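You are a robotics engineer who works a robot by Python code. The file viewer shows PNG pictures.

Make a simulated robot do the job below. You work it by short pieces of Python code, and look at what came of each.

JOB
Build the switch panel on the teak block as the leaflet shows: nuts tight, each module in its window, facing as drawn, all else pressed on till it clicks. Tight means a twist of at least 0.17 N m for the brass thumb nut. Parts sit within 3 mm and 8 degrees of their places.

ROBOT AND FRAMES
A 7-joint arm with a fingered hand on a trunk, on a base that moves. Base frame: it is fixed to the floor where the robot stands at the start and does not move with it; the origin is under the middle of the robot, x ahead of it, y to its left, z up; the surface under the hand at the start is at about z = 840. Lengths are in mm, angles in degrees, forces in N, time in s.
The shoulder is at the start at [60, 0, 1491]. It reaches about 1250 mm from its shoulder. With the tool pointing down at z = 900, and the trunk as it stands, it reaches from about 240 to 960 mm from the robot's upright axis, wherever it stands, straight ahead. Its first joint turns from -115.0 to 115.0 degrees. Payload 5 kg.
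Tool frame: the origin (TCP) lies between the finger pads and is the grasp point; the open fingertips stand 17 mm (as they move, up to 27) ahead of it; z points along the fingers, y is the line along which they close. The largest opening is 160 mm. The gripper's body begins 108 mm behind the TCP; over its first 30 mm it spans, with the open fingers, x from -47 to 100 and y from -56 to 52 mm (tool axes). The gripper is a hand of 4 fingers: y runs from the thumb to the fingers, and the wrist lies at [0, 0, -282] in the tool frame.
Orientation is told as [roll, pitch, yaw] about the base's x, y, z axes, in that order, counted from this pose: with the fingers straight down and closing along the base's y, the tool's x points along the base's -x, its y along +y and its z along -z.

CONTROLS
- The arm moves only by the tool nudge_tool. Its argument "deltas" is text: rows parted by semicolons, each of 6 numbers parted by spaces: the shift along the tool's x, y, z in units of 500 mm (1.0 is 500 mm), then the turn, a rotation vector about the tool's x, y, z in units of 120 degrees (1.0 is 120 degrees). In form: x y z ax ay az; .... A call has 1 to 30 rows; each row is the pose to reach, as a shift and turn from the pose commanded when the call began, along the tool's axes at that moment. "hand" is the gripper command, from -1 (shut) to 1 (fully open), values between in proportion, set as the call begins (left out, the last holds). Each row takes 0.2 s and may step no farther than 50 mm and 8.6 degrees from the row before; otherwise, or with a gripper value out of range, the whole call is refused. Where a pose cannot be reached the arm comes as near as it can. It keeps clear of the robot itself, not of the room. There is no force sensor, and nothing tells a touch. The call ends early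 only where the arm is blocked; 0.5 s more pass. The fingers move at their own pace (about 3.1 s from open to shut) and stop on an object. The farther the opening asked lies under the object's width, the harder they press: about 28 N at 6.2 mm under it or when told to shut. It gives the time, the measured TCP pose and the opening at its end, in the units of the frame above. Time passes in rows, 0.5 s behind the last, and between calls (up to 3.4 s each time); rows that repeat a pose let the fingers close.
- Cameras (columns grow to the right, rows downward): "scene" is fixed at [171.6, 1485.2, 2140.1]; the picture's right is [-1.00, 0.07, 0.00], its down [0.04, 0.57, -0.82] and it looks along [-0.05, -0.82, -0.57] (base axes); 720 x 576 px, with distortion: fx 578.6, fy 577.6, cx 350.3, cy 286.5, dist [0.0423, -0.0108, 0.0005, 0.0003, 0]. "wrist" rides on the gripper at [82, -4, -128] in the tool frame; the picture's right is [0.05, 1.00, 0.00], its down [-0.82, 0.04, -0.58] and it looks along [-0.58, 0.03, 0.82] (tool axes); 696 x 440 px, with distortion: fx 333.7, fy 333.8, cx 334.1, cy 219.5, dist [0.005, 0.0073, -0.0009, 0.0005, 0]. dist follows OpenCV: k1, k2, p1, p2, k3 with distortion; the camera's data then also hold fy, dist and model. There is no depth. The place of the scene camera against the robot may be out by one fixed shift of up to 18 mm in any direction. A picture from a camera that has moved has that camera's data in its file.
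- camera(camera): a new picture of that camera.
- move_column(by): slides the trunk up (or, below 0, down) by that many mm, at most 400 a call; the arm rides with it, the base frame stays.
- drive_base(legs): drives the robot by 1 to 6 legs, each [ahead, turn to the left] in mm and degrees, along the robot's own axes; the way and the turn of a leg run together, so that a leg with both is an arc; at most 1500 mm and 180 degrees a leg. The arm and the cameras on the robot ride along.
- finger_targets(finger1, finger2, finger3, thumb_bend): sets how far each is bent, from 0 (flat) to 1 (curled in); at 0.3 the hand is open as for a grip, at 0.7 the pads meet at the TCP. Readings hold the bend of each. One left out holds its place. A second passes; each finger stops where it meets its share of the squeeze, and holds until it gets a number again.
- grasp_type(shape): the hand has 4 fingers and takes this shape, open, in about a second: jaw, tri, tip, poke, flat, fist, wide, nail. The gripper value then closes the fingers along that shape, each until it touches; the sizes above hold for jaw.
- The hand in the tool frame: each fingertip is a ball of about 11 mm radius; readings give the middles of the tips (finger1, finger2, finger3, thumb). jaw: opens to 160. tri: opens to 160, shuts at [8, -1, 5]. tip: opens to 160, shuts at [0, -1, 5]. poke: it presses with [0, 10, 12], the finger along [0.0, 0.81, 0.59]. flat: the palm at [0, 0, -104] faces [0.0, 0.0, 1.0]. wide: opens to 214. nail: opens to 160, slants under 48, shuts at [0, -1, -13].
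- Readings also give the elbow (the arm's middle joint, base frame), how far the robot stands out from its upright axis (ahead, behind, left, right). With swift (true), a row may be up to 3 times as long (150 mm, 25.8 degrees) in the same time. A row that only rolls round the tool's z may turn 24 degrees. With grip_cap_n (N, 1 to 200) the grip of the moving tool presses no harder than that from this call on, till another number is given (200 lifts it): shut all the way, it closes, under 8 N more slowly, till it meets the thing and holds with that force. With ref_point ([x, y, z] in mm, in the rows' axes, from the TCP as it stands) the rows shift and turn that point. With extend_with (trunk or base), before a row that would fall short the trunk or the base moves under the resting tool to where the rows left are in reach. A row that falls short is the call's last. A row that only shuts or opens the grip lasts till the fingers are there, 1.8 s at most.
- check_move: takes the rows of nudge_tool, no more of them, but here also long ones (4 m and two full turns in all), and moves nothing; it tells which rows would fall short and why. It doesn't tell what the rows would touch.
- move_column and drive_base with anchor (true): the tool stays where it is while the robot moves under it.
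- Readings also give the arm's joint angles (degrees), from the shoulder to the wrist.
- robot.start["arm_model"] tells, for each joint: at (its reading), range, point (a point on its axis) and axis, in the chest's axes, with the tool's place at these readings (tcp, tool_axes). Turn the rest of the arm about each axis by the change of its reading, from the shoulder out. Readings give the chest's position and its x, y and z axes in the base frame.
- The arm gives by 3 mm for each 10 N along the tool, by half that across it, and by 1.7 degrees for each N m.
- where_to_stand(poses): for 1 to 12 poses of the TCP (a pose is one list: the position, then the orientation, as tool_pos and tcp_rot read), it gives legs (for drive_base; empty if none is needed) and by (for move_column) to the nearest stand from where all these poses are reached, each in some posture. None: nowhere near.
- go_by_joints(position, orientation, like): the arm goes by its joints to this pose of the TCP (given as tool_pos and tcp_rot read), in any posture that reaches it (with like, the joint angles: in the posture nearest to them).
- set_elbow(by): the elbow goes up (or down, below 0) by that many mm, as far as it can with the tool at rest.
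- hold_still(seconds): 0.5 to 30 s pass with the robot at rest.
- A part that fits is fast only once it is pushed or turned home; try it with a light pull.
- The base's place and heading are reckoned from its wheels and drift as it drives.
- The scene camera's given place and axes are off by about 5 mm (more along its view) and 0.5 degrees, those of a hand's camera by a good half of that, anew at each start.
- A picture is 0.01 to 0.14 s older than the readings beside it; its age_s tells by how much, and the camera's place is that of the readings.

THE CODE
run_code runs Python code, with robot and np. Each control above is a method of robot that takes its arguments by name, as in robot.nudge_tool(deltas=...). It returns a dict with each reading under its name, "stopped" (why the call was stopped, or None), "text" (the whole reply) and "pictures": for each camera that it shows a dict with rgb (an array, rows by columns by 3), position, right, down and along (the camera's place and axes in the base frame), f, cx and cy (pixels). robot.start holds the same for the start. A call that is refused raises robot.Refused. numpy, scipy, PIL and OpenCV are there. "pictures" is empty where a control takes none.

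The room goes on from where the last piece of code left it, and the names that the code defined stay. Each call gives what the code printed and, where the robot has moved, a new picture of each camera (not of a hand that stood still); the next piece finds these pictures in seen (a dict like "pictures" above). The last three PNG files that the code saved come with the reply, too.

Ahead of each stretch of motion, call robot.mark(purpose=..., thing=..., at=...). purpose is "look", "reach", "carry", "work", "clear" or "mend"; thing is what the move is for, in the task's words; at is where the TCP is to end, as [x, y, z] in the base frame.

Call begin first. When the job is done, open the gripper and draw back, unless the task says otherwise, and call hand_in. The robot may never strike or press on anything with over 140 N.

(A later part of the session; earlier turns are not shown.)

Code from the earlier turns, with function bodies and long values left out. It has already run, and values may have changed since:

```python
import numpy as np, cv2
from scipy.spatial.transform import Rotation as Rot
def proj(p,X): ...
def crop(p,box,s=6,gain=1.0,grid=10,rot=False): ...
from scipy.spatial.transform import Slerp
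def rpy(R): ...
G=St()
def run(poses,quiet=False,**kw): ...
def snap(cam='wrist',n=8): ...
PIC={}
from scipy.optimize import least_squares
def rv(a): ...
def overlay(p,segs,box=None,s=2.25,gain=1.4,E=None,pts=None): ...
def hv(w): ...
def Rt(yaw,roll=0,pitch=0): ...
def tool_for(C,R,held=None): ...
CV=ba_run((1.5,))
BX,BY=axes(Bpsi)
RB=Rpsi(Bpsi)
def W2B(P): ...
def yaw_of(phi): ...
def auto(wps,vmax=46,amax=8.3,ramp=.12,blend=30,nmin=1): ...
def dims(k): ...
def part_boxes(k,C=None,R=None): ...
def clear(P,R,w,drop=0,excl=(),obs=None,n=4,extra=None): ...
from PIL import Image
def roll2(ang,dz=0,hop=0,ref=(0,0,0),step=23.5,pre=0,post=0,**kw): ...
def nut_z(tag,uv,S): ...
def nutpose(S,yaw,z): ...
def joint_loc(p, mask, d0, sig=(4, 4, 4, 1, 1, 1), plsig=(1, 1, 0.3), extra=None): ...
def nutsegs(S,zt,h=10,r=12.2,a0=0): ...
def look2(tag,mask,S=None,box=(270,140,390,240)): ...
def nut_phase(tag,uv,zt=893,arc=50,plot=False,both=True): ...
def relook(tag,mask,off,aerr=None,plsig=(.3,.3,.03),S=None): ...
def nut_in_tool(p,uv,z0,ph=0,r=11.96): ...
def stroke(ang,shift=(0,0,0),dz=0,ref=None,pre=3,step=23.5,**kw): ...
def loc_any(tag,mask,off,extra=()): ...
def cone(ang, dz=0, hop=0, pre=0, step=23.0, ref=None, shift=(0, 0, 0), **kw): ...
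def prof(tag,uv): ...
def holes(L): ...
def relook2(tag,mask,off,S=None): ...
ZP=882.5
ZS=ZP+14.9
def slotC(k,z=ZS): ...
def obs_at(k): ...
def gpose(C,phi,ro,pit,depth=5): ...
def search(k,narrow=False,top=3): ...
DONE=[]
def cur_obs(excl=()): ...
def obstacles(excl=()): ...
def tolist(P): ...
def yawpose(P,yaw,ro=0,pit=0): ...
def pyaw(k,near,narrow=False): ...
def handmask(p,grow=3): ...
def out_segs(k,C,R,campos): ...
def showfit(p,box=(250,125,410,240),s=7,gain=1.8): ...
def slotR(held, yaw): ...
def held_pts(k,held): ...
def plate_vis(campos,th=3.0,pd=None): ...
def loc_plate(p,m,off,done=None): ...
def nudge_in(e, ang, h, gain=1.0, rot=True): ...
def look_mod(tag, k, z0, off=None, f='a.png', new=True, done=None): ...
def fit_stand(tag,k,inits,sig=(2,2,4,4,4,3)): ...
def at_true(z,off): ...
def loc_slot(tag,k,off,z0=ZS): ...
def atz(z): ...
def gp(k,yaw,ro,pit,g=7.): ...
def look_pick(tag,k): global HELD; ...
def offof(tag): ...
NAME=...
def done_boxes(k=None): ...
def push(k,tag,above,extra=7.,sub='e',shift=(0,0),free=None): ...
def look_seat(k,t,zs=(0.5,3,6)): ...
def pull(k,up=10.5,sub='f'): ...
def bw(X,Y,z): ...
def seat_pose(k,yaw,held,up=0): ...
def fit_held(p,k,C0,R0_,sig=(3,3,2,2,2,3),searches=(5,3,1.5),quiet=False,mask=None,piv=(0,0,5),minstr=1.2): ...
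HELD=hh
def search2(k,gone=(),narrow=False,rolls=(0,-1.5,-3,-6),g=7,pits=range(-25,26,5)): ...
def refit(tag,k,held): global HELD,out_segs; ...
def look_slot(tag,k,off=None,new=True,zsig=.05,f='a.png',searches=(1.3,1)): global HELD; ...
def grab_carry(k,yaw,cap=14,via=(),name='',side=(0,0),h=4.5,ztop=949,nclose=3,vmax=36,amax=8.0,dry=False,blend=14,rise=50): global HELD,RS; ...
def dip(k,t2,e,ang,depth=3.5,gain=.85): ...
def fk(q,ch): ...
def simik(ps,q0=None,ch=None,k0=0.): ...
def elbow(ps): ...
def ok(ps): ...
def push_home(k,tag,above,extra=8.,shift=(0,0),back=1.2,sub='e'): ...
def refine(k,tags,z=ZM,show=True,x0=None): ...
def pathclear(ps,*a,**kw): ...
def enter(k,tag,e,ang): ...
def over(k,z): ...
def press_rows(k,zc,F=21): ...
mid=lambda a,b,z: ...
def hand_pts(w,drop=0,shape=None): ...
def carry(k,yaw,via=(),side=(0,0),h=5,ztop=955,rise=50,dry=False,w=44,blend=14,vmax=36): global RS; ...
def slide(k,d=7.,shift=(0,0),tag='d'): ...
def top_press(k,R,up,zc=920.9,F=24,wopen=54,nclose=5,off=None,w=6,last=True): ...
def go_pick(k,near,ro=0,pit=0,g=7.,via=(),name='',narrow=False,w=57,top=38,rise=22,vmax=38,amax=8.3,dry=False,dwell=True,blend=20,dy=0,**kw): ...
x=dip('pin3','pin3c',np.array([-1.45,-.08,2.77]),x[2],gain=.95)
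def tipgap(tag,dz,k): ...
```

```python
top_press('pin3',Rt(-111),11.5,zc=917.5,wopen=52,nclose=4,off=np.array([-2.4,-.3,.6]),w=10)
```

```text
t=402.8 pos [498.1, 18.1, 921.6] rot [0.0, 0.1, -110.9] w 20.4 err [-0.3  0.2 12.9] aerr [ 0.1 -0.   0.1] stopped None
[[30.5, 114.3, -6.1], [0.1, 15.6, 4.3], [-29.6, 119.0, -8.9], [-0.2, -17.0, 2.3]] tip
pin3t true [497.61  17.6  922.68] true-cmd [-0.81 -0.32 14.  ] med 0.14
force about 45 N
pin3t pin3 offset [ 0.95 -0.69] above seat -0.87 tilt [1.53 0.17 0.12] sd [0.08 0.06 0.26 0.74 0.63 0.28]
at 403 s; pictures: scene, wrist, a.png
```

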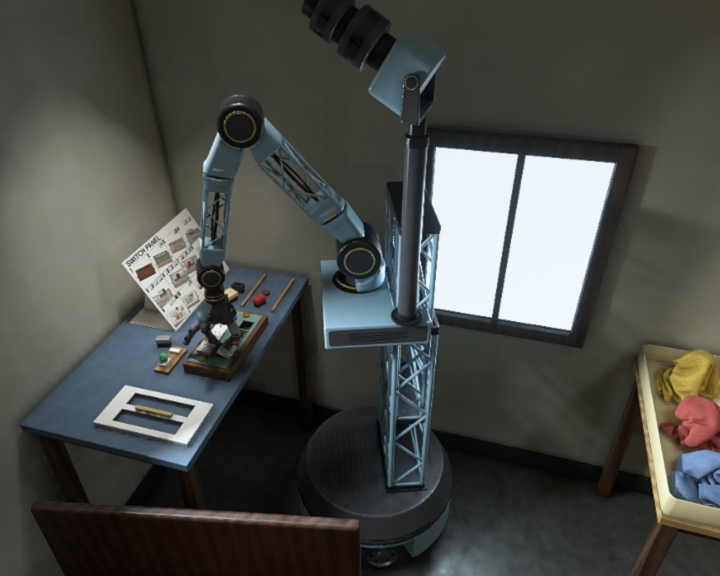

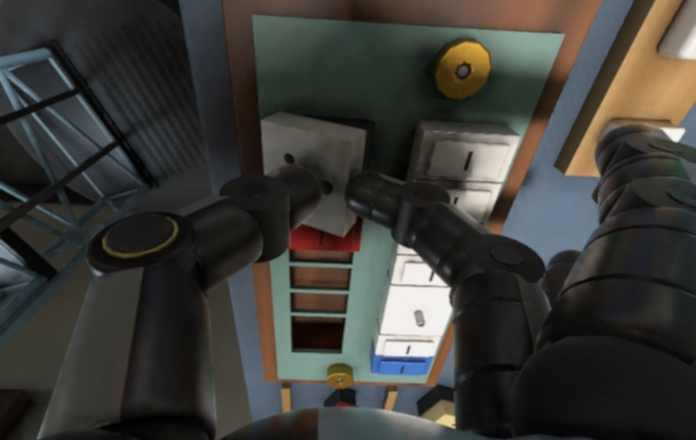

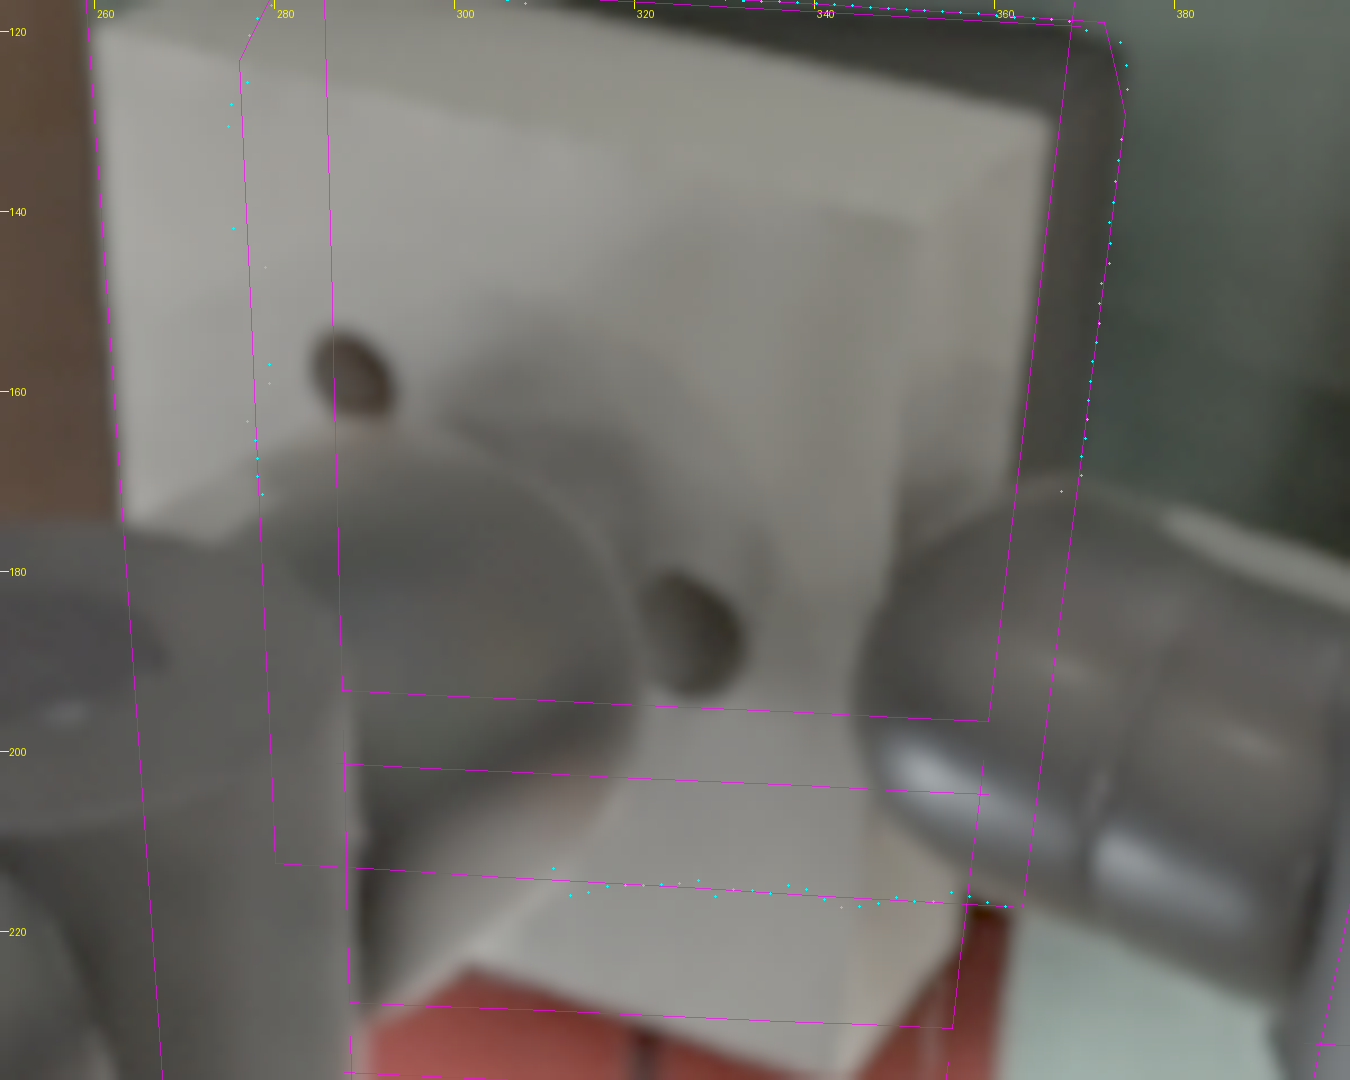

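```python
robot.mark(purpose='mend',thing=NAME['pin3'],at=tolist(G.P+[0,0,30]))
Ps=G.P.copy()
run([(Ps+[0,0,z],G.R) for z in(7,12.5)],quiet=True)
r=run([(Ps+[0,0,z],G.R) for z in(16,24,30)],hand=hv(60))
PIC['pin3u']=snap('wrist',16); loc_slot('pin3u','pin3',np.array([-2.4,-.3,.3]),z0=ZS+15)
crop(PIC['pin3u'],(235,80,425,250),6,1.5).save('a.png')
```

```text
t=404.7 pos [496.9, 16.5, 938.5] rot [0.0, 0.1, -110.8] w 60.0 err [-1.5 -1.4 -0.2] aerr [ 0.1 -0.   0.2] stopped None
pin3u true [495.29  17.21 939.32] true-cmd [-3.13 -0.7   0.64] med 0.12
at 405 s; pictures: scene, wrist, a.png
```

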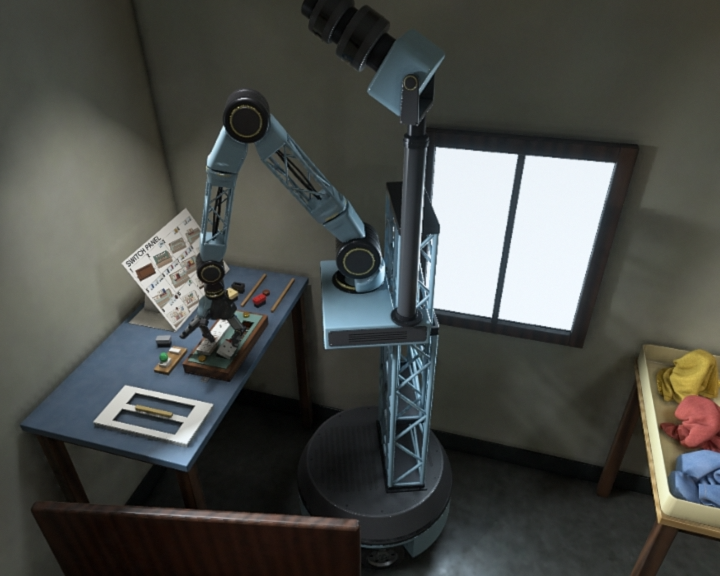

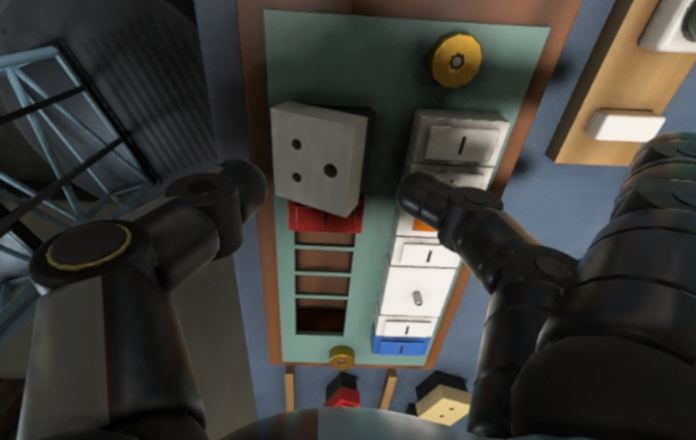

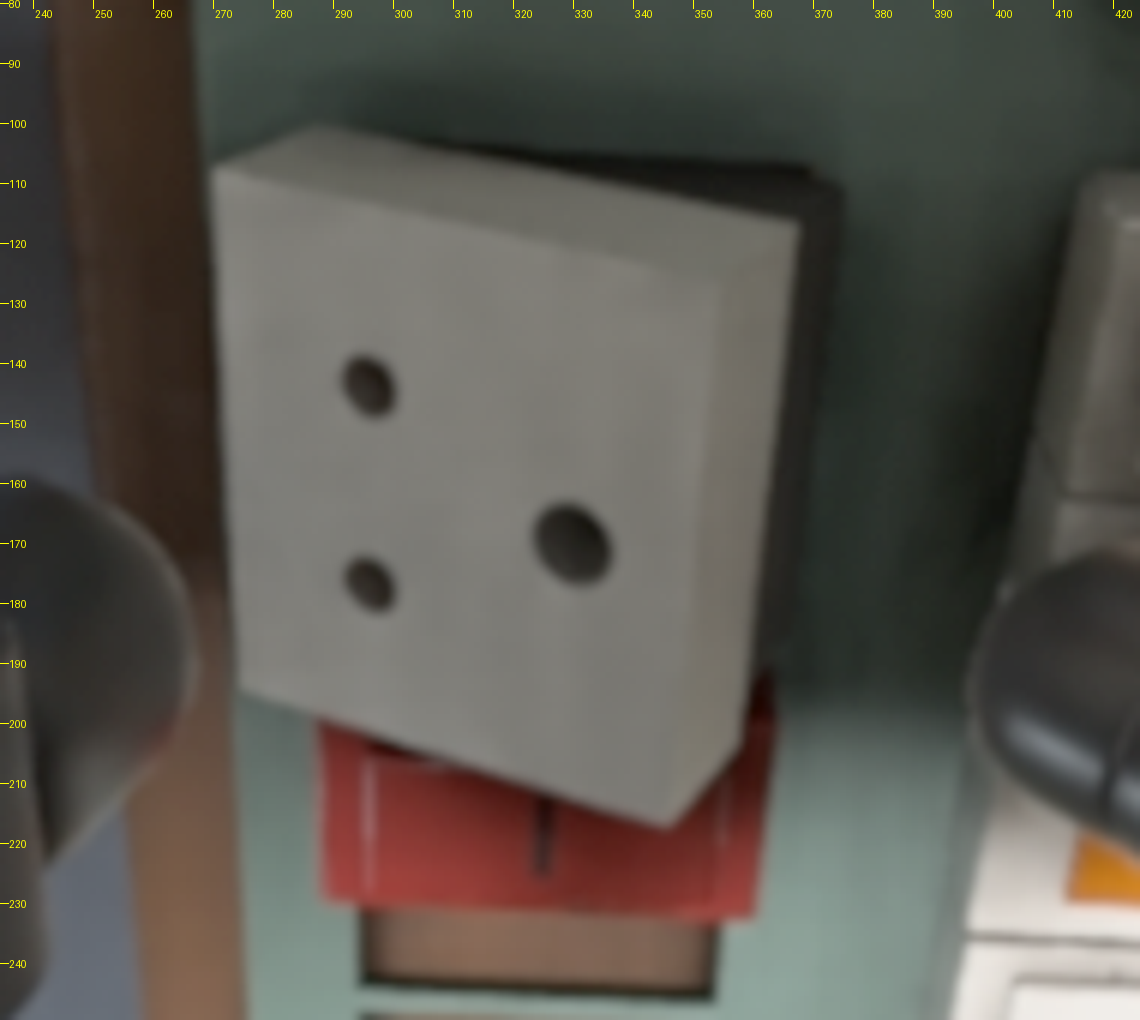

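```python
c=CV['pin3u']; W_,L_,h_,w_,l_,b_=dims('pin3')[:6]
# module frame = block axes; camera is on the -X side
obj=np.array([[-W_/2,-L_/2,0],[-W_/2,L_/2,0],[W_/2,L_/2,0],[W_/2,-L_/2,0],[-W_/2,-L_/2,-h_],[-W_/2,L_/2,-h_],[W_/2,L_/2,-h_],[-w_/2,l_/2,-h_-b_]])
uv=np.array([[269.5,107.3],[354,126],[346,217.8],[274.3,194.2],[287,99.8],[367.7,116.5],[358,203.5],[375,110.5]])
def pose(x): return slotC('pin3',ZS)+RB@x[:3],rv(RB@x[3:])@RB
def f(x): C,R=pose(x); return (proj(c,C+obj@R.T)-uv).ravel()
o=least_squares(f,[0,-5,10,25,0,0]); print(o.x,o.fun.round(1))
Cm,Rmod=pose(o.x)
for nm,v in dict(head_near_bottom=[0,-L_/2,-h_],body_far_bottom=[0,l_/2,-h_-b_],body_near_bottom=[0,-l_/2,-h_-b_],top_near=[0,-L_/2,0],top_far=[0,L_/2,0]).items():
    q=Cm+Rmod@v; print(nm,RB.T@(q-slotC('pin3',ZP)))
segs=[(Cm+Rmod@a,Cm+Rmod@b) for a,b in zip(obj[[0,1,2,3,0,1,2,4,5]],obj[[1,2,3,0,4,5,6,5,6]])]
overlay(c,segs+c['S'],(235,80,425,250),6,1.8).save('a.png')
```

```text
[ -0.6  -10.17  10.7   26.62   0.2    0.24] [ 0.3 -0.1  0.6 -0.2  0.2 -0.6  0.4 -0.1 -0.7  0.5 -0.9  0.5 -0.9  0.9  1.1 -0.7]
head_near_bottom [ -0.59 -24.1    1.95]
body_far_bottom [-0.82 23.93  3.65]
body_near_bottom [ -0.69 -12.99 -14.85]
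top_near [ -0.53 -30.78  15.27]
top_far [-0.68 10.43 35.93]
at 405 s; pictures: a.png
```

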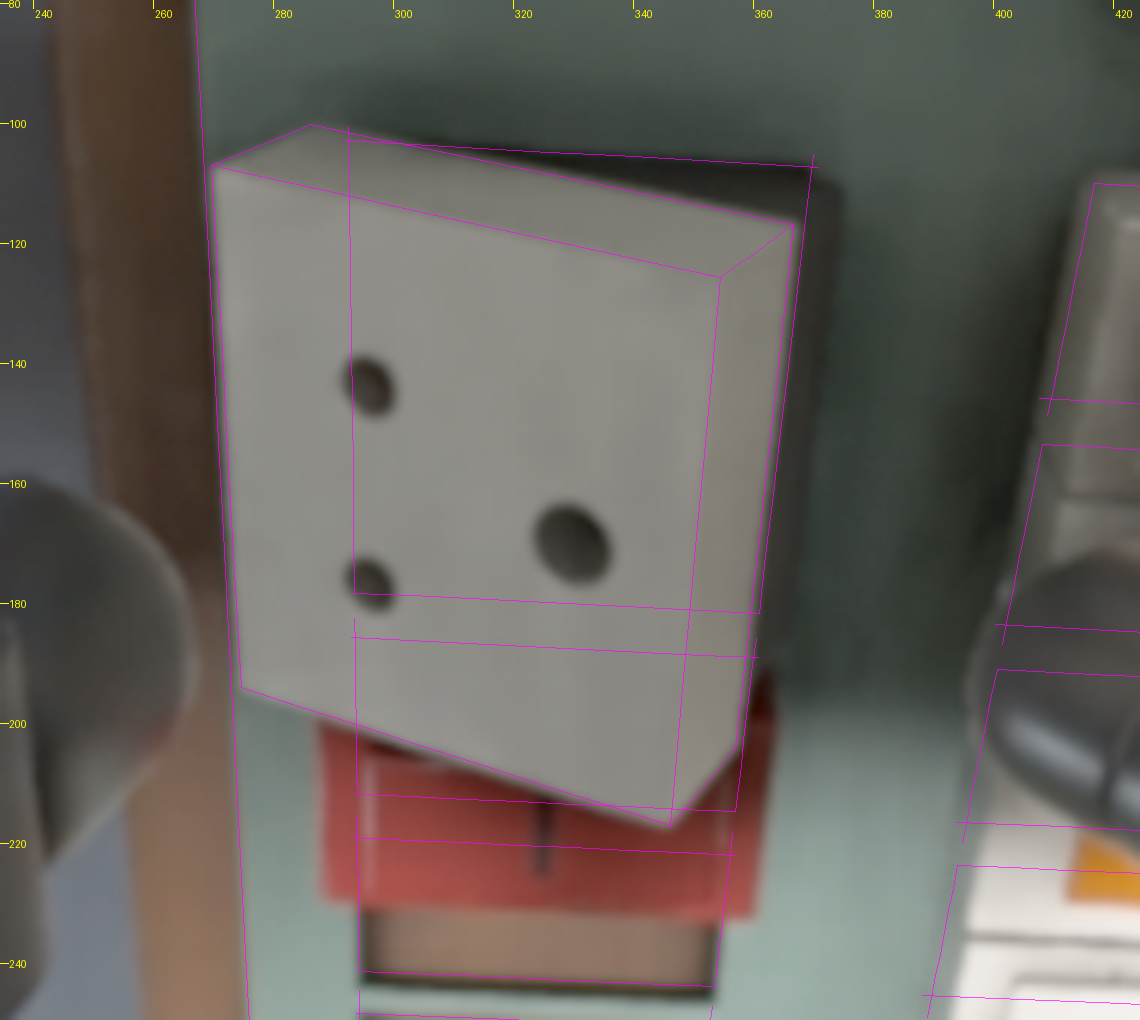

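```python
p=PIC['w4a']
I=crop(p,(90,0,230,190),6,1.4,grid=0).rotate(-100,expand=True,resample=Image.BICUBIC); I.save('a.png')
p=PIC['bluea']
I=crop(p,(330,280,490,400),8,1.2,grid=0).rotate(180); I.save('b.png')
print(list(PIC.keys()))
```

```text
['S0', 'W0', 'L1', 'L2', 'B1', 'B2', 'B3', 'P1', 'P2', 'P3', 'P4', 'P5', 'P6', 'P7', 'P8', 'P9', 'P10', 'P11', 'P12', 'P13', 'P14', 'P15', 'C1', 'C2', 'C3', 'C4', 'C5', 'C6', 'N0', 'N1', 'N2', 'N3', 'N4', 'N5', 'N6', 'N7', 'N8', 'N9', 'N10', 'N11', 'N12', 'N13', 'N14', 'N15', 'N16', 'N17', 'N18', 'R1', 'R2', 'R3', 'R4', 'R5', 'R6', 'R7', 'R8', 'R9', 'R10', 'R11', 'R12', 'R13', 'R14', 'S5', 'R15', 'R16', 'R17', 'R18', 'R19', 'R20', 'R21', 'R22', 'S6', 'M1', 'M2', 'M3', 'M4', 'M5', 'L1b', 'L2b', 'L3b', 'L4b', 'L5b', 'L6b', 'L7b', 'L8b', 'L9b', 'L10b', 'L11b', 'L12b', 'L13b', 'L14b', 'L15b', 'L16b', 'L17b', 'L18b', 'L19b', 'L20b', 'L21b', 'L22b', 'L23b', 'L24b', 'L25b', 'L26b', 'L27b', 'L28b', 'L29b', 'w1a', 'w1b', 'w1c', 'w1d', 'w1e', 'w1f', 'w1g', 'w1h', 'w1i', 'w1j', 'w1k', 'w2a', 'w2b', 'w2c', 'w2d', 'w2e', 'w2f', 'orangea', 'orangeb', 'orangec', 'oranged', 'orangee', 'orangef', 'w3a', 'w3b', 'w3c', 'w3d', 'w3e', 'w3f', 'bluea', 'blueb', 'bluec', 'blued', 'bluee', 'bluef', 'blueg', 'blueh', 'bluei', 'bluej', 'bluek', 'bluel', 'bluem', 'w4a', 'right2', 'right3', 'w4b', 'w4c', 'w4d', 'w4e', 'rega', 'regb', 'regc', 'regd', 'rege', 'fr', 'red1a', 'red1a2', 'red1a3', 'red1b', 'red1c', 'red1d', 'red1e', 'red1t', 'pin3a', 'pin3b', 'pin3c', 'pin3d', 'pin3e', 'pin3t', 'pin3u']
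at 405 s; pictures: a.png, b.png
```

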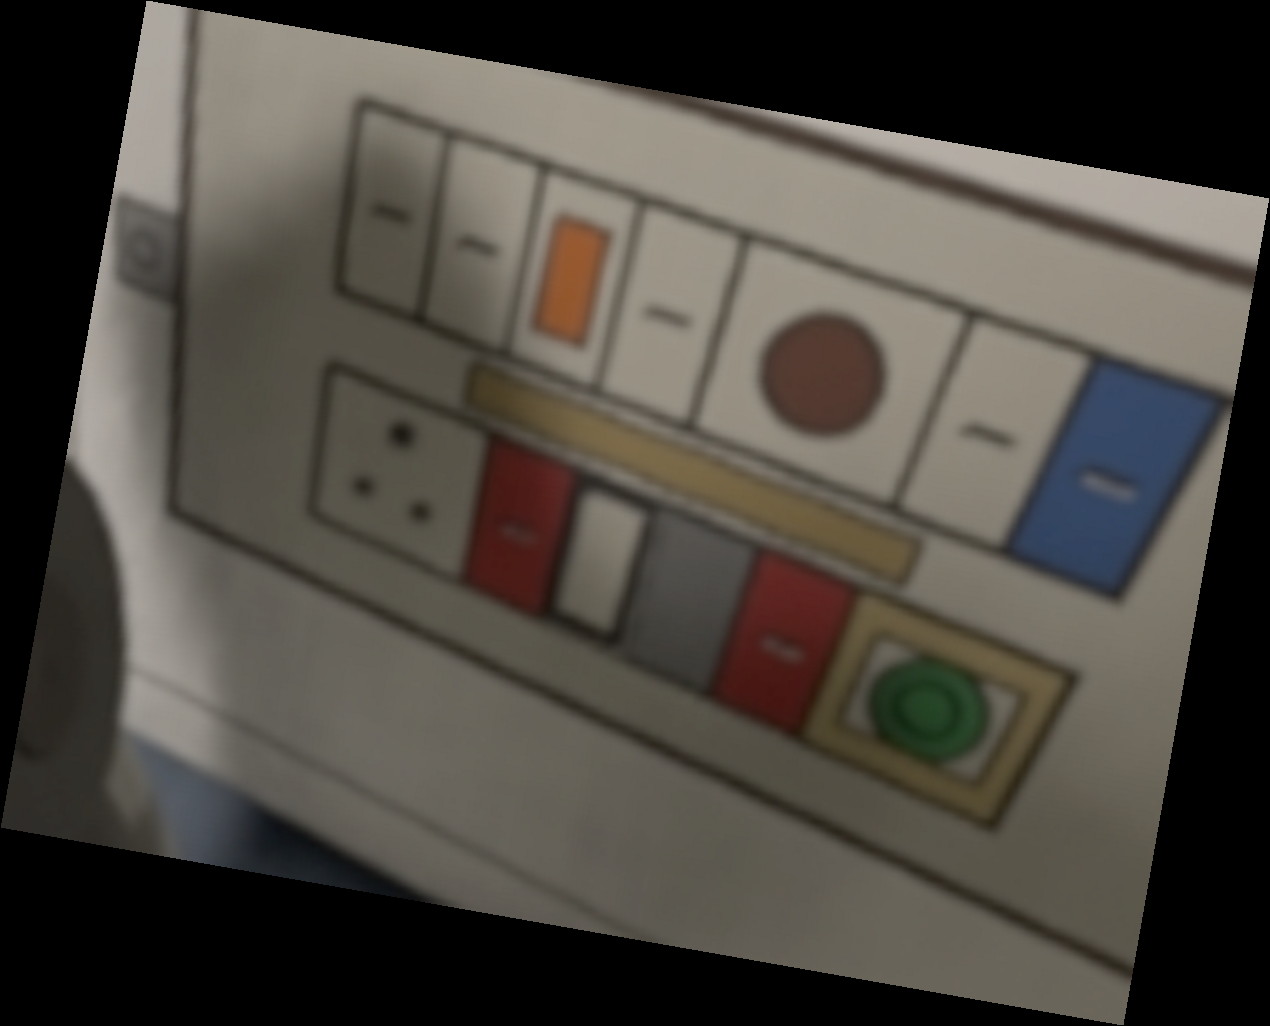

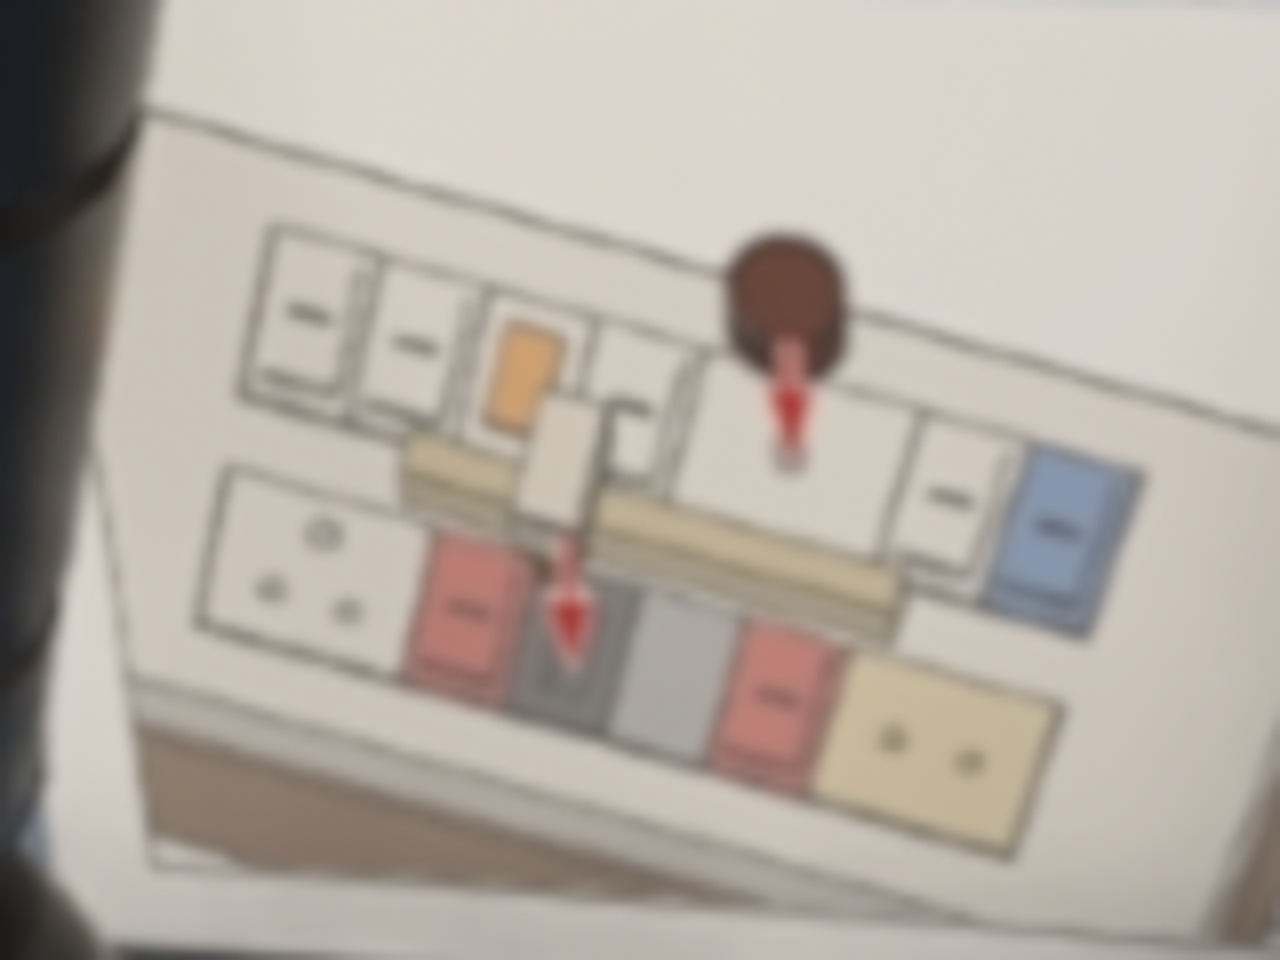

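```python
G.off=np.array([-2.4,-1.0,.7])
Rg=rv(BX*25.6)@Rt(yaw_of(270)-360 if yaw_of(270)>0 else yaw_of(270))
Pg=Cm+Rmod[:,2]*0-Rg@[0.3,-0.3,7.6]
print(yaw_of(270),Rg.T@Rmod)
o_=cur_obs(('pin3',)); o_['pin3']=part_boxes('pin3',Cm,Rmod)
print(clear(Pg,Rg,54,0,obs=o_,n=5),clear(Pg,Rg,42,18,obs=o_,n=5))
P0_=G.P.copy(); up=np.r_[P0_[:2],962]
ps1=[(np.r_[P0_[:2],950],G.R),(up,Rt(-118))]+[(up,Rt(y)) for y in -118-np.cumsum([20,23.5,23.5,23.5,23.5,23.5,20])]
Pa=Pg-G.off-Rg[:,2]*32
Ps,Rs=G.P,G.R; G.P,G.R=ps1[-1]; ps2=auto([(Pa,Rg),(Pg-G.off,Rg)],blend=12,vmax=16,amax=7.5,ramp=.25); G.P,G.R=Ps,Rs
ps=ps1+ps2; print(len(ps),ok(ps))
for i,(P_,R_) in enumerate(ps): print(i,clear(P_+G.off,R_,55,0,obs=o_,n=2))
```

```text
68.96744370321002 [[ 1.   -0.    0.  ]
 [-0.   -1.    0.02]
 [ 0.   -0.02 -1.  ]]
[(2.4, 'block', 'f2'), (3.3, 'pin3', 'f2'), (23.2, 'red1', 'f2'), (23.8, 'w1', 'th'), (23.9, 'w2', 'th')] [(-2.6, 'pin3', 'f2'), (2.7, 'block', 'f2'), (20.1, 'red1', 'f2'), (25.0, 'w1', 'th'), (25.0, 'w2', 'th')]
('elbow X -118..85, end', array([  85.,  -66., 1582.]), 'j7 151')
would fall short: row 16, 17, 18, 19, 20, 21 (row 16: joint 4 at its end (1 is at the shoulder); short by 6.0 mm and 4.0 degrees; the last pose is in reach with the trunk moved by 100.0 mm; with extend_with the robot looks for a place from which the rows are in reach)
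fingertips at the last pose, as now bent (base frame): [[362.0, 39.0, 874.0], [451.0, 37.0, 892.0], [383.0, 95.0, 875.0], [520.0, 11.0, 929.0]]
21 False
0 [(27.7, 'pin3', 'f2'), (33.9, 'w2', 'f2')]
1 [(36.3, 'pin3', 'f2'), (45.6, 'w2', 'f2')]
2 [(34.1, 'pin3', 'f2'), (46.4, 'w2', 'f2')]
3 [(30.0, 'pin3', 'f2'), (45.0, 'red1', 'f2')]
4 [(28.8, 'pin3', 'f2'), (44.4, 'red1', 'f2')]
5 [(29.5, 'pin3', 'th'), (44.4, 'red1', 'f2')]
6 [(29.7, 'pin3', 'th'), (44.4, 'red1', 'f2')]
7 [(34.0, 'pin3', 'th'), (45.9, 'red1', 'f2')]
8 [(37.6, 'pin3', 'th'), (45.0, 'w1', 'th')]
9 [(37.1, 'pin3', 'th'), (45.1, 'w1', 'th')]
10 [(35.8, 'pin3', 'th'), (45.5, 'w1', 'th')]
11 [(34.1, 'pin3', 'th'), (45.5, 'red1', 'f2')]
12 [(32.3, 'pin3', 'th'), (43.4, 'red1', 'f2')]
13 [(30.7, 'pin3', 'th'), (41.7, 'red1', 'f2')]
14 [(29.2, 'pin3', 'th'), (40.4, 'red1', 'f2')]
15 [(28.0, 'pin3', 'th'), (39.7, 'red1', 'f2')]
16 [(27.0, 'pin3', 'th'), (37.1, 'block', 'f2')]
17 [(25.4, 'pin3', 'f2'), (33.2, 'block', 'f2')]
18 [(14.7, 'pin3', 'f2'), (20.4, 'block', 'f2')]
19 [(5.2, 'pin3', 'f2'), (6.9, 'block', 'f2')]
20 [(2.2, 'block', 'f2'), (3.8, 'pin3', 'f2')]
at 405 s; pictures: scene, wrist
```

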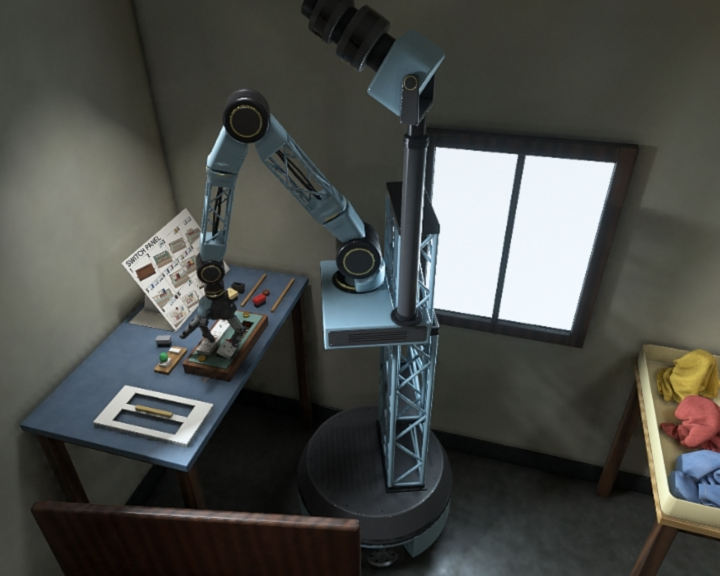

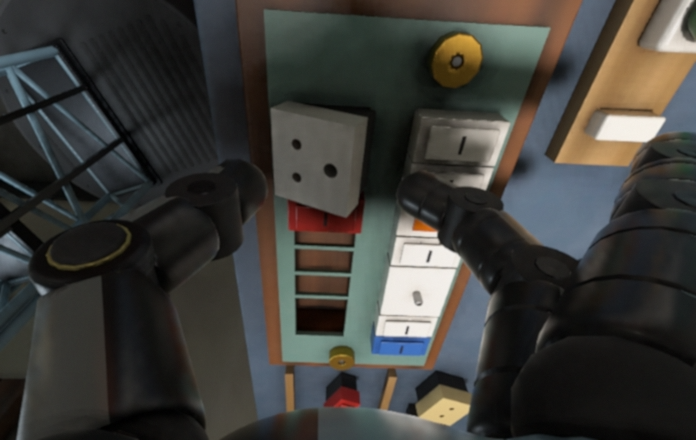

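```python
for dz in(50,70,90,110):
    ch=np.array(G.last['chest position'])+[0,0,dz]
    o=simik([(P_+[0,0,dz if i<9 else 0],R_) for i,(P_,R_) in enumerate(ps)],ch=ch); print(dz,o[-1][0].round(),max(q[3] for q,e in o),W2B(o[-1][1]).round())
    print('  ',[round(np.linalg.norm(w_-(ch+[60,0,250])-[0,0,0])) for w_ in (np.array([687,236,1150]),np.array([491,-394,1160]),np.array([718,-94,1160]))])
```

```text
50 [ 23.  53.  36. 147.  46. -52. 154.] 146.6032466433829 [  90.  -15. 1567.]
   [778, 699, 769]
70 [ 22.  55.  34. 147.  42. -54. 158.] 146.86853145291718 [  79.   -5. 1570.]
   [789, 711, 779]
90 [ 20.  57.  31. 147.  39. -55. 160.] 146.94275978747993 [  68.    5. 1572.]
   [799, 722, 789]
110 [ 19.  60.  29. 145.  37. -56. 162.] 146.95212253728448 [  61.   16. 1570.]
   [810, 734, 800]
at 405 s; pictures: none, as the robot has not moved
```

```python
robot.mark(purpose='mend',thing=NAME['pin3'],at=tolist(Pg))
run(ps1,quiet=True); Pk,Rk=G.P.copy(),G.R.copy()
r=robot.move_column(by=150,anchor=True); G.last=r; print(r['text']); print(Pk,rpy(Rk))
G.yaw=-275.5
PIC['pin3v']=snap('wrist',16); loc_slot('pin3v','pin3',np.array(r['tool_pos'])-G.P+[-.5,-.3,.3],z0=ZS+20)
print(Rot.from_matrix(CV['pin3v']['T'][1]@G.R.T).as_rotvec(degrees=True))
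```

```text
clock: 409.6
tool_pos: [497.2, 17.3, 960.9]
tcp_rot: [0.1, 0.0, 84.8]
gripper_width: 60.1
shape: tip
bend: [0.01, 0.55, 0.02, 0.55]
fingertips: [[29.9, 124.7, -14.1], [0.0, 41.0, 6.0], [-30.4, 125.1, -14.8], [-0.6, -42.9, 4.4]]
joint angles: [-4.4, 46.3, -2.0, 133.0, 63.3, 1.6, 124.8]
elbow: [445.7, 27.3, 1703.0]
trunk travel left (down, up): [-747.0, 243.0]
robot x, y, heading: [-0.7, -2.7, -0.3]
stands out: [589.0, 310.0, 350.0, 350.0]
chest position: [-1.7, 0.6, 1390.4]
chest axes: [[1.0, -0.003, 0.0], [0.003, 1.0, -0.0003], [0.0, 0.0003, 1.0]]
[498.42  17.91 962.  ] [ 0.   0.  84.5]
pin3v true [496.83  17.38 962.36] true-cmd [-1.59 -0.53  0.36] med 0.10
[0.05 0.12 0.25]
at 410 s; pictures: scene, wrist
```

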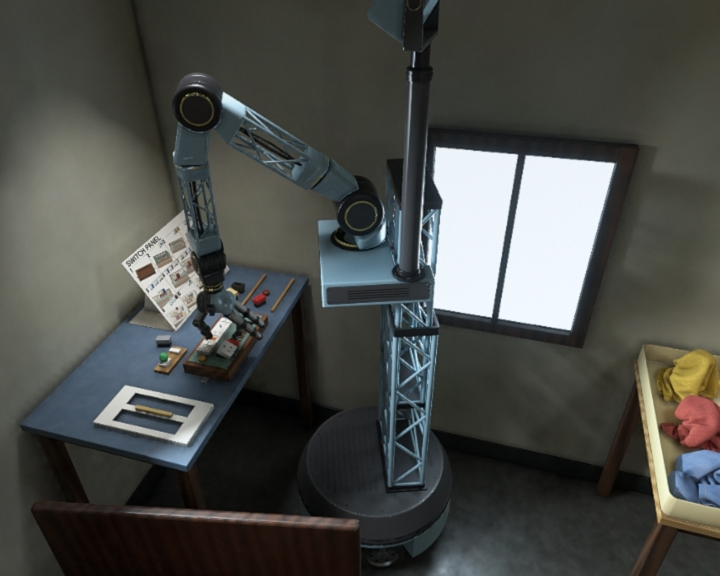

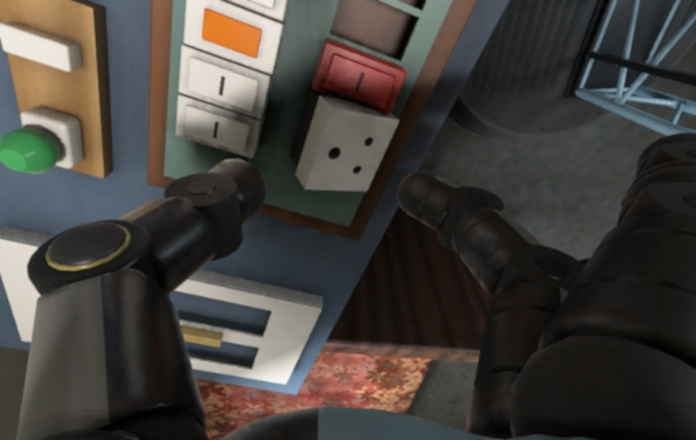

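```python
G.off=np.array([-1.8,-.7,.5])
c2=CV['pin3v']; overlay(c2,segs,(270,60,430,220),6,1.6).save('a.png')
Pa=Pg-G.off-Rg[:,2]*30; Pe=Pg-G.off-Rg[:,2]*2.0
ps2=auto([(Pa,Rg),(Pe,Rg)],blend=12,vmax=16,amax=7,ramp=.25); print(len(ps2),ok(ps2))
o=simik(ps2)
for (P_,R_),(q,e_) in zip(ps2,o): print(q.round(),clear(P_+G.off,R_,55,0,obs=o_,n=2))
Rup=Rt(-291); back=[(Pg+(np.r_[slotC('pin3',932)]-Pg)*f,Slerp([0,1],Rot.from_matrix([Rg,Rup]))(f).as_matrix()) for f in np.linspace(0,1,7)]
for q,e_ in simik(back,q0=o[-1][0]): print(q.round())
```

```text
('elbow X -22..74, end', array([  65.,   36., 1560.]), 'j7 162')
7 True
[  4.  47.   7. 134.  62.  -7. 126.] [(36.3, 'pin3', 'th'), (44.9, 'w1', 'th')]
[ 15.  50.  20. 138.  53. -21. 135.] [(33.1, 'pin3', 'th'), (43.9, 'red1', 'f2')]
[ 19.  53.  26. 141.  46. -33. 144.] [(29.9, 'pin3', 'th'), (40.6, 'red1', 'f2')]
[ 21.  57.  29. 143.  41. -44. 152.] [(27.2, 'pin3', 'th'), (38.6, 'red1', 'f2')]
[ 20.  61.  30. 145.  37. -54. 159.] [(24.8, 'pin3', 'f2'), (33.8, 'block', 'f2')]
[ 20.  64.  29. 145.  35. -60. 162.] [(12.0, 'pin3', 'f2'), (17.1, 'block', 'f2')]
[ 20.  66.  28. 143.  34. -60. 162.] [(4.0, 'block', 'f2'), (4.2, 'pin3', 'f2')]
[ 20.  66.  28. 143.  34. -60. 162.]
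[ 21.  63.  29. 142.  37. -52. 158.]
[ 21.  61.  28. 140.  41. -45. 154.]
[ 21.  58.  27. 139.  46. -37. 150.]
[ 20.  56.  25. 137.  52. -29. 145.]
[ 16.  54.  20. 134.  60. -20. 138.]
[  8.  51.  10. 132.  73.  -8. 127.]
at 410 s; pictures: scene, wrist, a.png
```

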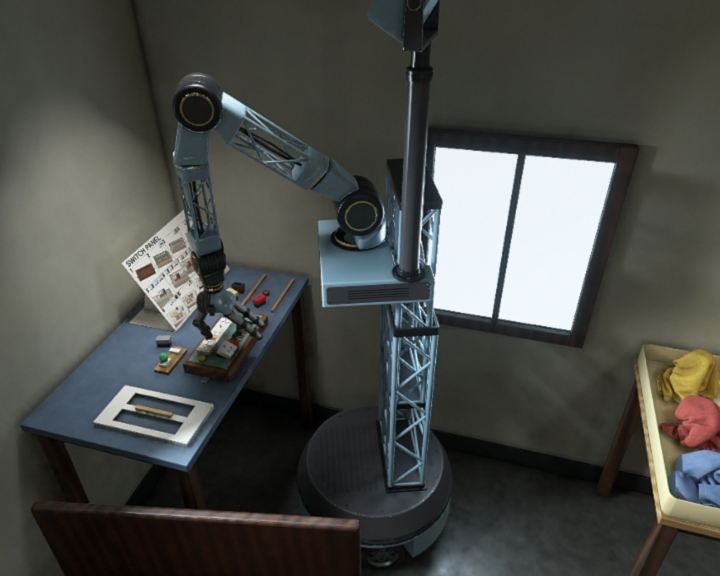

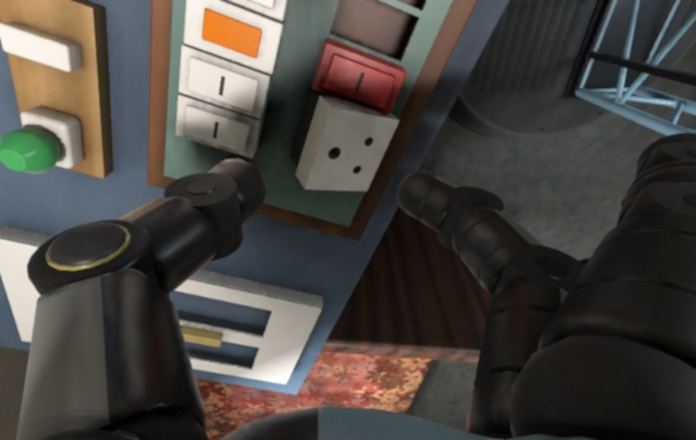

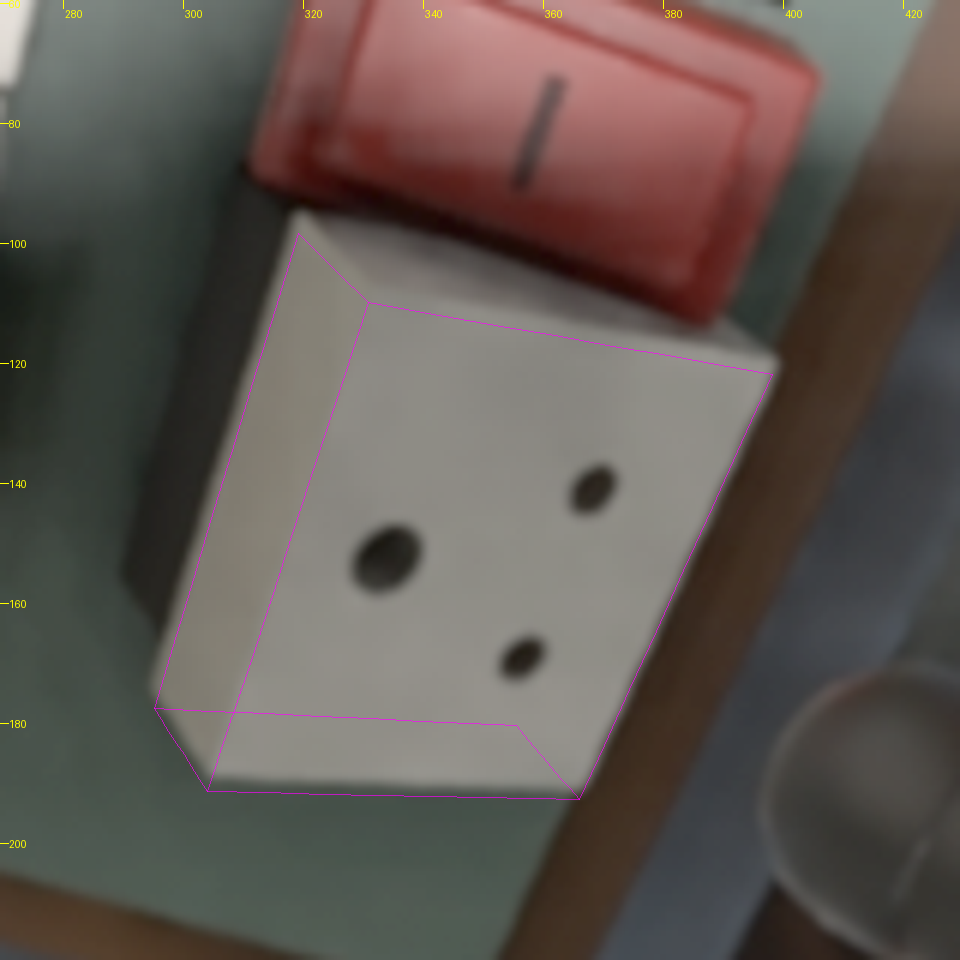

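```python
obj2=np.array([[-W_/2,-L_/2,0],[-W_/2,L_/2,0],[W_/2,L_/2,0],[W_/2,-L_/2,0],[W_/2,L_/2,-h_],[-W_/2,L_/2,-h_]])
uv2=np.array([[367,190.8],[303.8,188.7],[330.5,106],[399.7,119],[319,94.3],[294.3,174.3]])
def f(x): C,R=pose(x); return np.r_[(proj(c,C+obj@R.T)-uv).ravel(),(proj(c2,C+obj2@R.T)-uv2).ravel()]
o=least_squares(f,[-.6,-10,10,26,0,0]); print(o.x,o.fun.round(1)); Cm,Rmod=pose(o.x)
Pg=Cm-Rg@[0.3,-0.3,7.6]; o_['pin3']=part_boxes('pin3',Cm,Rmod)
Pa=Pg-G.off-Rg[:,2]*30; Pe=Pg-G.off-Rg[:,2]*2.5
ps2=auto([(Pa,Rg),(Pe,Rg)],blend=12,vmax=12,amax=7,ramp=.3); print(len(ps2),ok(ps2),clear(Pg,Rg,55,0,obs=o_,n=2))
r=run(ps2,hand=hv(55)); print(r['joint angles'],r['fingertips'])
PIC['pin3w']=snap('wrist',16); loc_slot('pin3w','pin3',np.array(r['tool_pos'])-G.P+[-.5,-.3,.3],z0=ZS+15)
Pt,Rtl=CV['pin3w']['T']; h0=(Rtl.T@(Cm-Pt),Rtl.T@Rmod); refit('pin3w','pin3',h0); print(Rot.from_matrix(HELD[1]@np.diag([1,-1,-1])).as_rotvec(degrees=True))
```

```text
[ 0.29 -9.94  8.9  25.7   0.34  0.1 ] [ 1.   0.7  1.1  0.4  0.6 -1.4  0.9 -0.2 -0.6  1.2 -1.   1.  -1.1  0.1  0.3 -0.4 -0.8 -0.1  0.3 -0.6  0.5  0.6 -1.2  0.7  0.6  1.1  1.2  0.3]
('elbow X -56..72, end', array([  63.,   36., 1560.]), 'j7 162')
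13 True [(0.4, 'block', 'f2'), (3.8, 'pin3', 'f2')]
t=412.7 pos [480.8, 24.8, 915.8] rot [-25.6, 0.3, 69.4] w 55.8 err [-2.   0.7  1. ] aerr [-0.3  0.1  0.4] stopped None
[25.8, 70.0, 33.8, 143.1, 35.5, -64.5, 154.4] [[29.5, 123.1, -14.5], [-0.1, 38.5, 6.0], [-30.3, 123.9, -14.9], [0.5, -40.1, 4.1]]
pin3w true [479.62  24.12 916.  ] true-cmd [-3.2   0.03  1.22] med 0.16
in grip [ 1.   -1.15  9.81] expected [ 0.52 -1.43 11.42] turned [ 0.78  0.57 -0.44] sd [0.1  0.04 0.1  0.26 0.29 0.08]
[1.04 0.32 0.19]
at 413 s; pictures: scene, wrist, b.png
```

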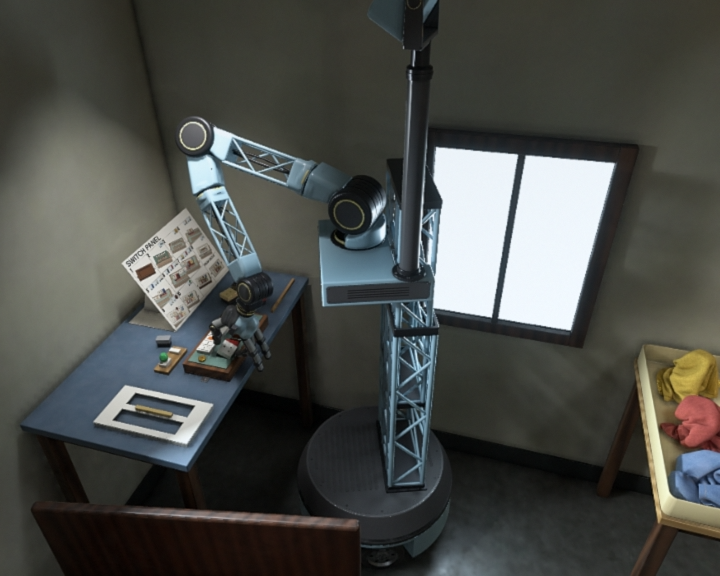

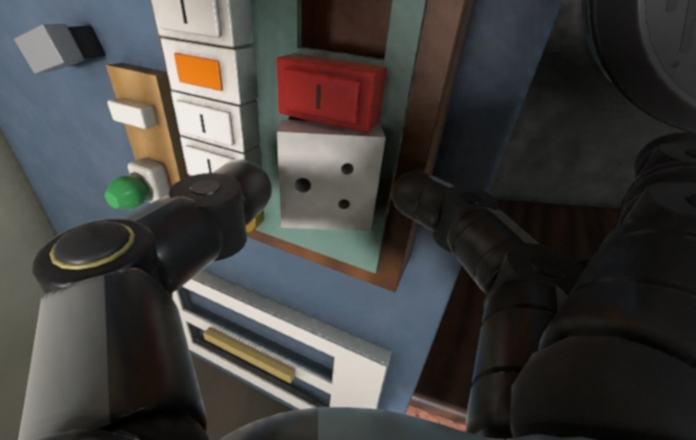

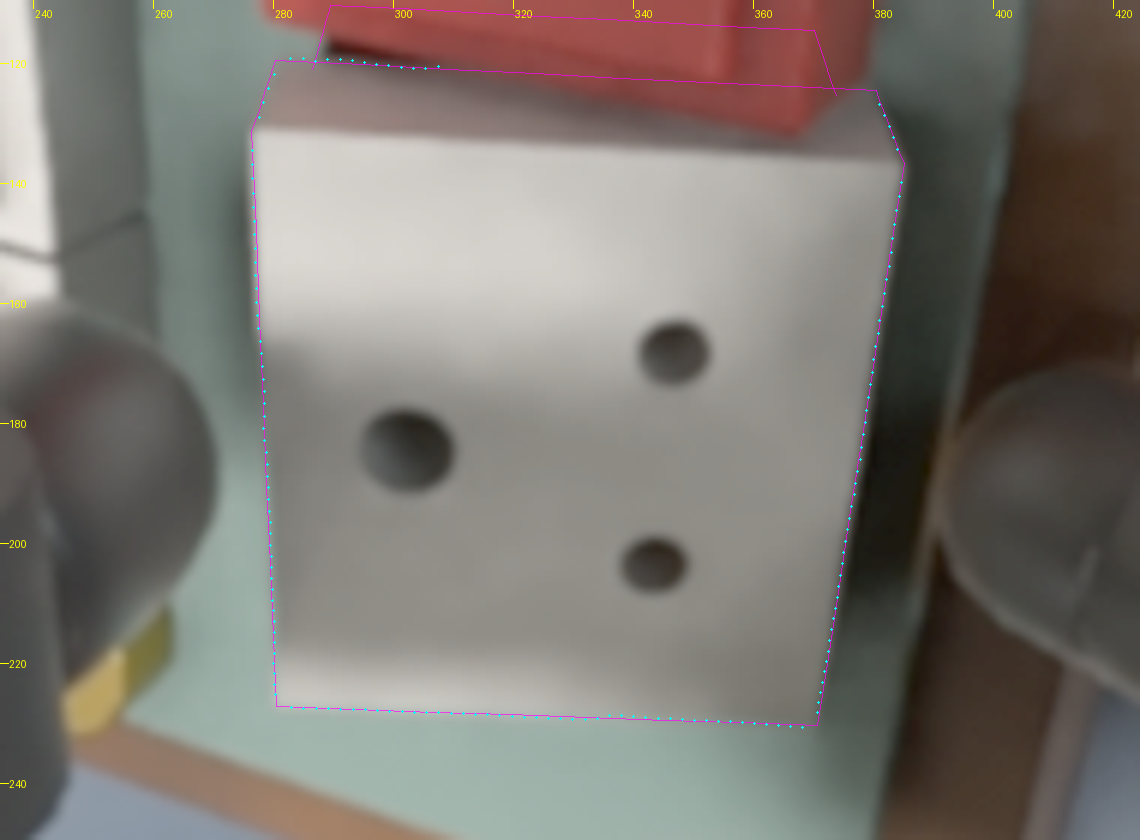

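```python
dT=np.array([.5,-1.0,2.9]); P1=G.P+G.R@dT; held=(HELD[0]-dT,HELD[1]); held[0][1]=0
RS=slotR(held,-291); print(RS.T@RB)
offU=np.array([-1.8,-.7,.5])
Ph,Rh=tool_for(slotC('pin3',ZP+34.9+6)-1.2*BX,RS,held); Ph=Ph-offU
Pax=P1-G.R[:,2]*19
Ps=G.P; G.P=P1; ps=auto([(Pax,G.R),(Ph+[0,0,4],Rh),(Ph,Rh)],blend=7,vmax=9,amax=6,ramp=.25); G.P=Ps
for i,(P_,R_) in enumerate(ps):
    off=offof('pin3w')+(offU-offof('pin3w'))*i/(len(ps)-1); C_=P_+off+R_@held[0]; Q=R_@held[1]
    print(i,[(RB.T@(C_+Q@[0,s*l_/2,-34.9]-slotC('pin3',ZP))).round(1) for s in(-1,1)])
print(ok([(P1,G.R)]+ps))
```

```text
[[1. 0. 0.]
 [0. 1. 0.]
 [0. 0. 1.]]
0 [array([  0.9, -15.1, -12.7]), array([ 1.1, 21.8,  5.8])]
1 [array([  0.9, -18.5,  -5.3]), array([ 1.1, 18.4, 13.2])]
2 [array([  0.9, -21.7,   1.5]), array([ 1. , 15.5, 19.5])]
3 [array([  0.7, -21.8,   2.2]), array([ 0.8, 16.1, 18.6])]
4 [array([  0.5, -21.8,   2.7]), array([ 0.6, 16.8, 17.4])]
5 [array([  0.3, -21.7,   3.2]), array([ 0.4, 17.5, 16.3])]
6 [array([  0.1, -21.7,   3.9]), array([ 0.2, 18. , 15.2])]
7 [array([ -0.1, -21.6,   4.6]), array([-0.1, 18.6, 14.2])]
8 [array([ -0.3, -21.5,   5.5]), array([-0.3, 19. , 13.3])]
9 [array([ -0.5, -21.4,   6.4]), array([-0.5, 19.4, 12.4])]
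10 [array([ -0.7, -21.3,   7.4]), array([-0.7, 19.8, 11.6])]
11 [array([ -0.9, -21.1,   8.5]), array([-0.9, 20.1, 10.9])]
12 [array([ -1.1, -20.9,   9.5]), array([-1.1, 20.4, 10.4])]
13 [array([ -1.2, -20.8,   8.5]), array([-1.2, 20.5,  8.6])]
14 [array([ -1.2, -20.7,   6. ]), array([-1.2, 20.6,  6. ])]
('elbow X 94..133, end', array([  94.,    0., 1641.]), 'j7 111')
True
at 413 s; pictures: scene, wrist
```

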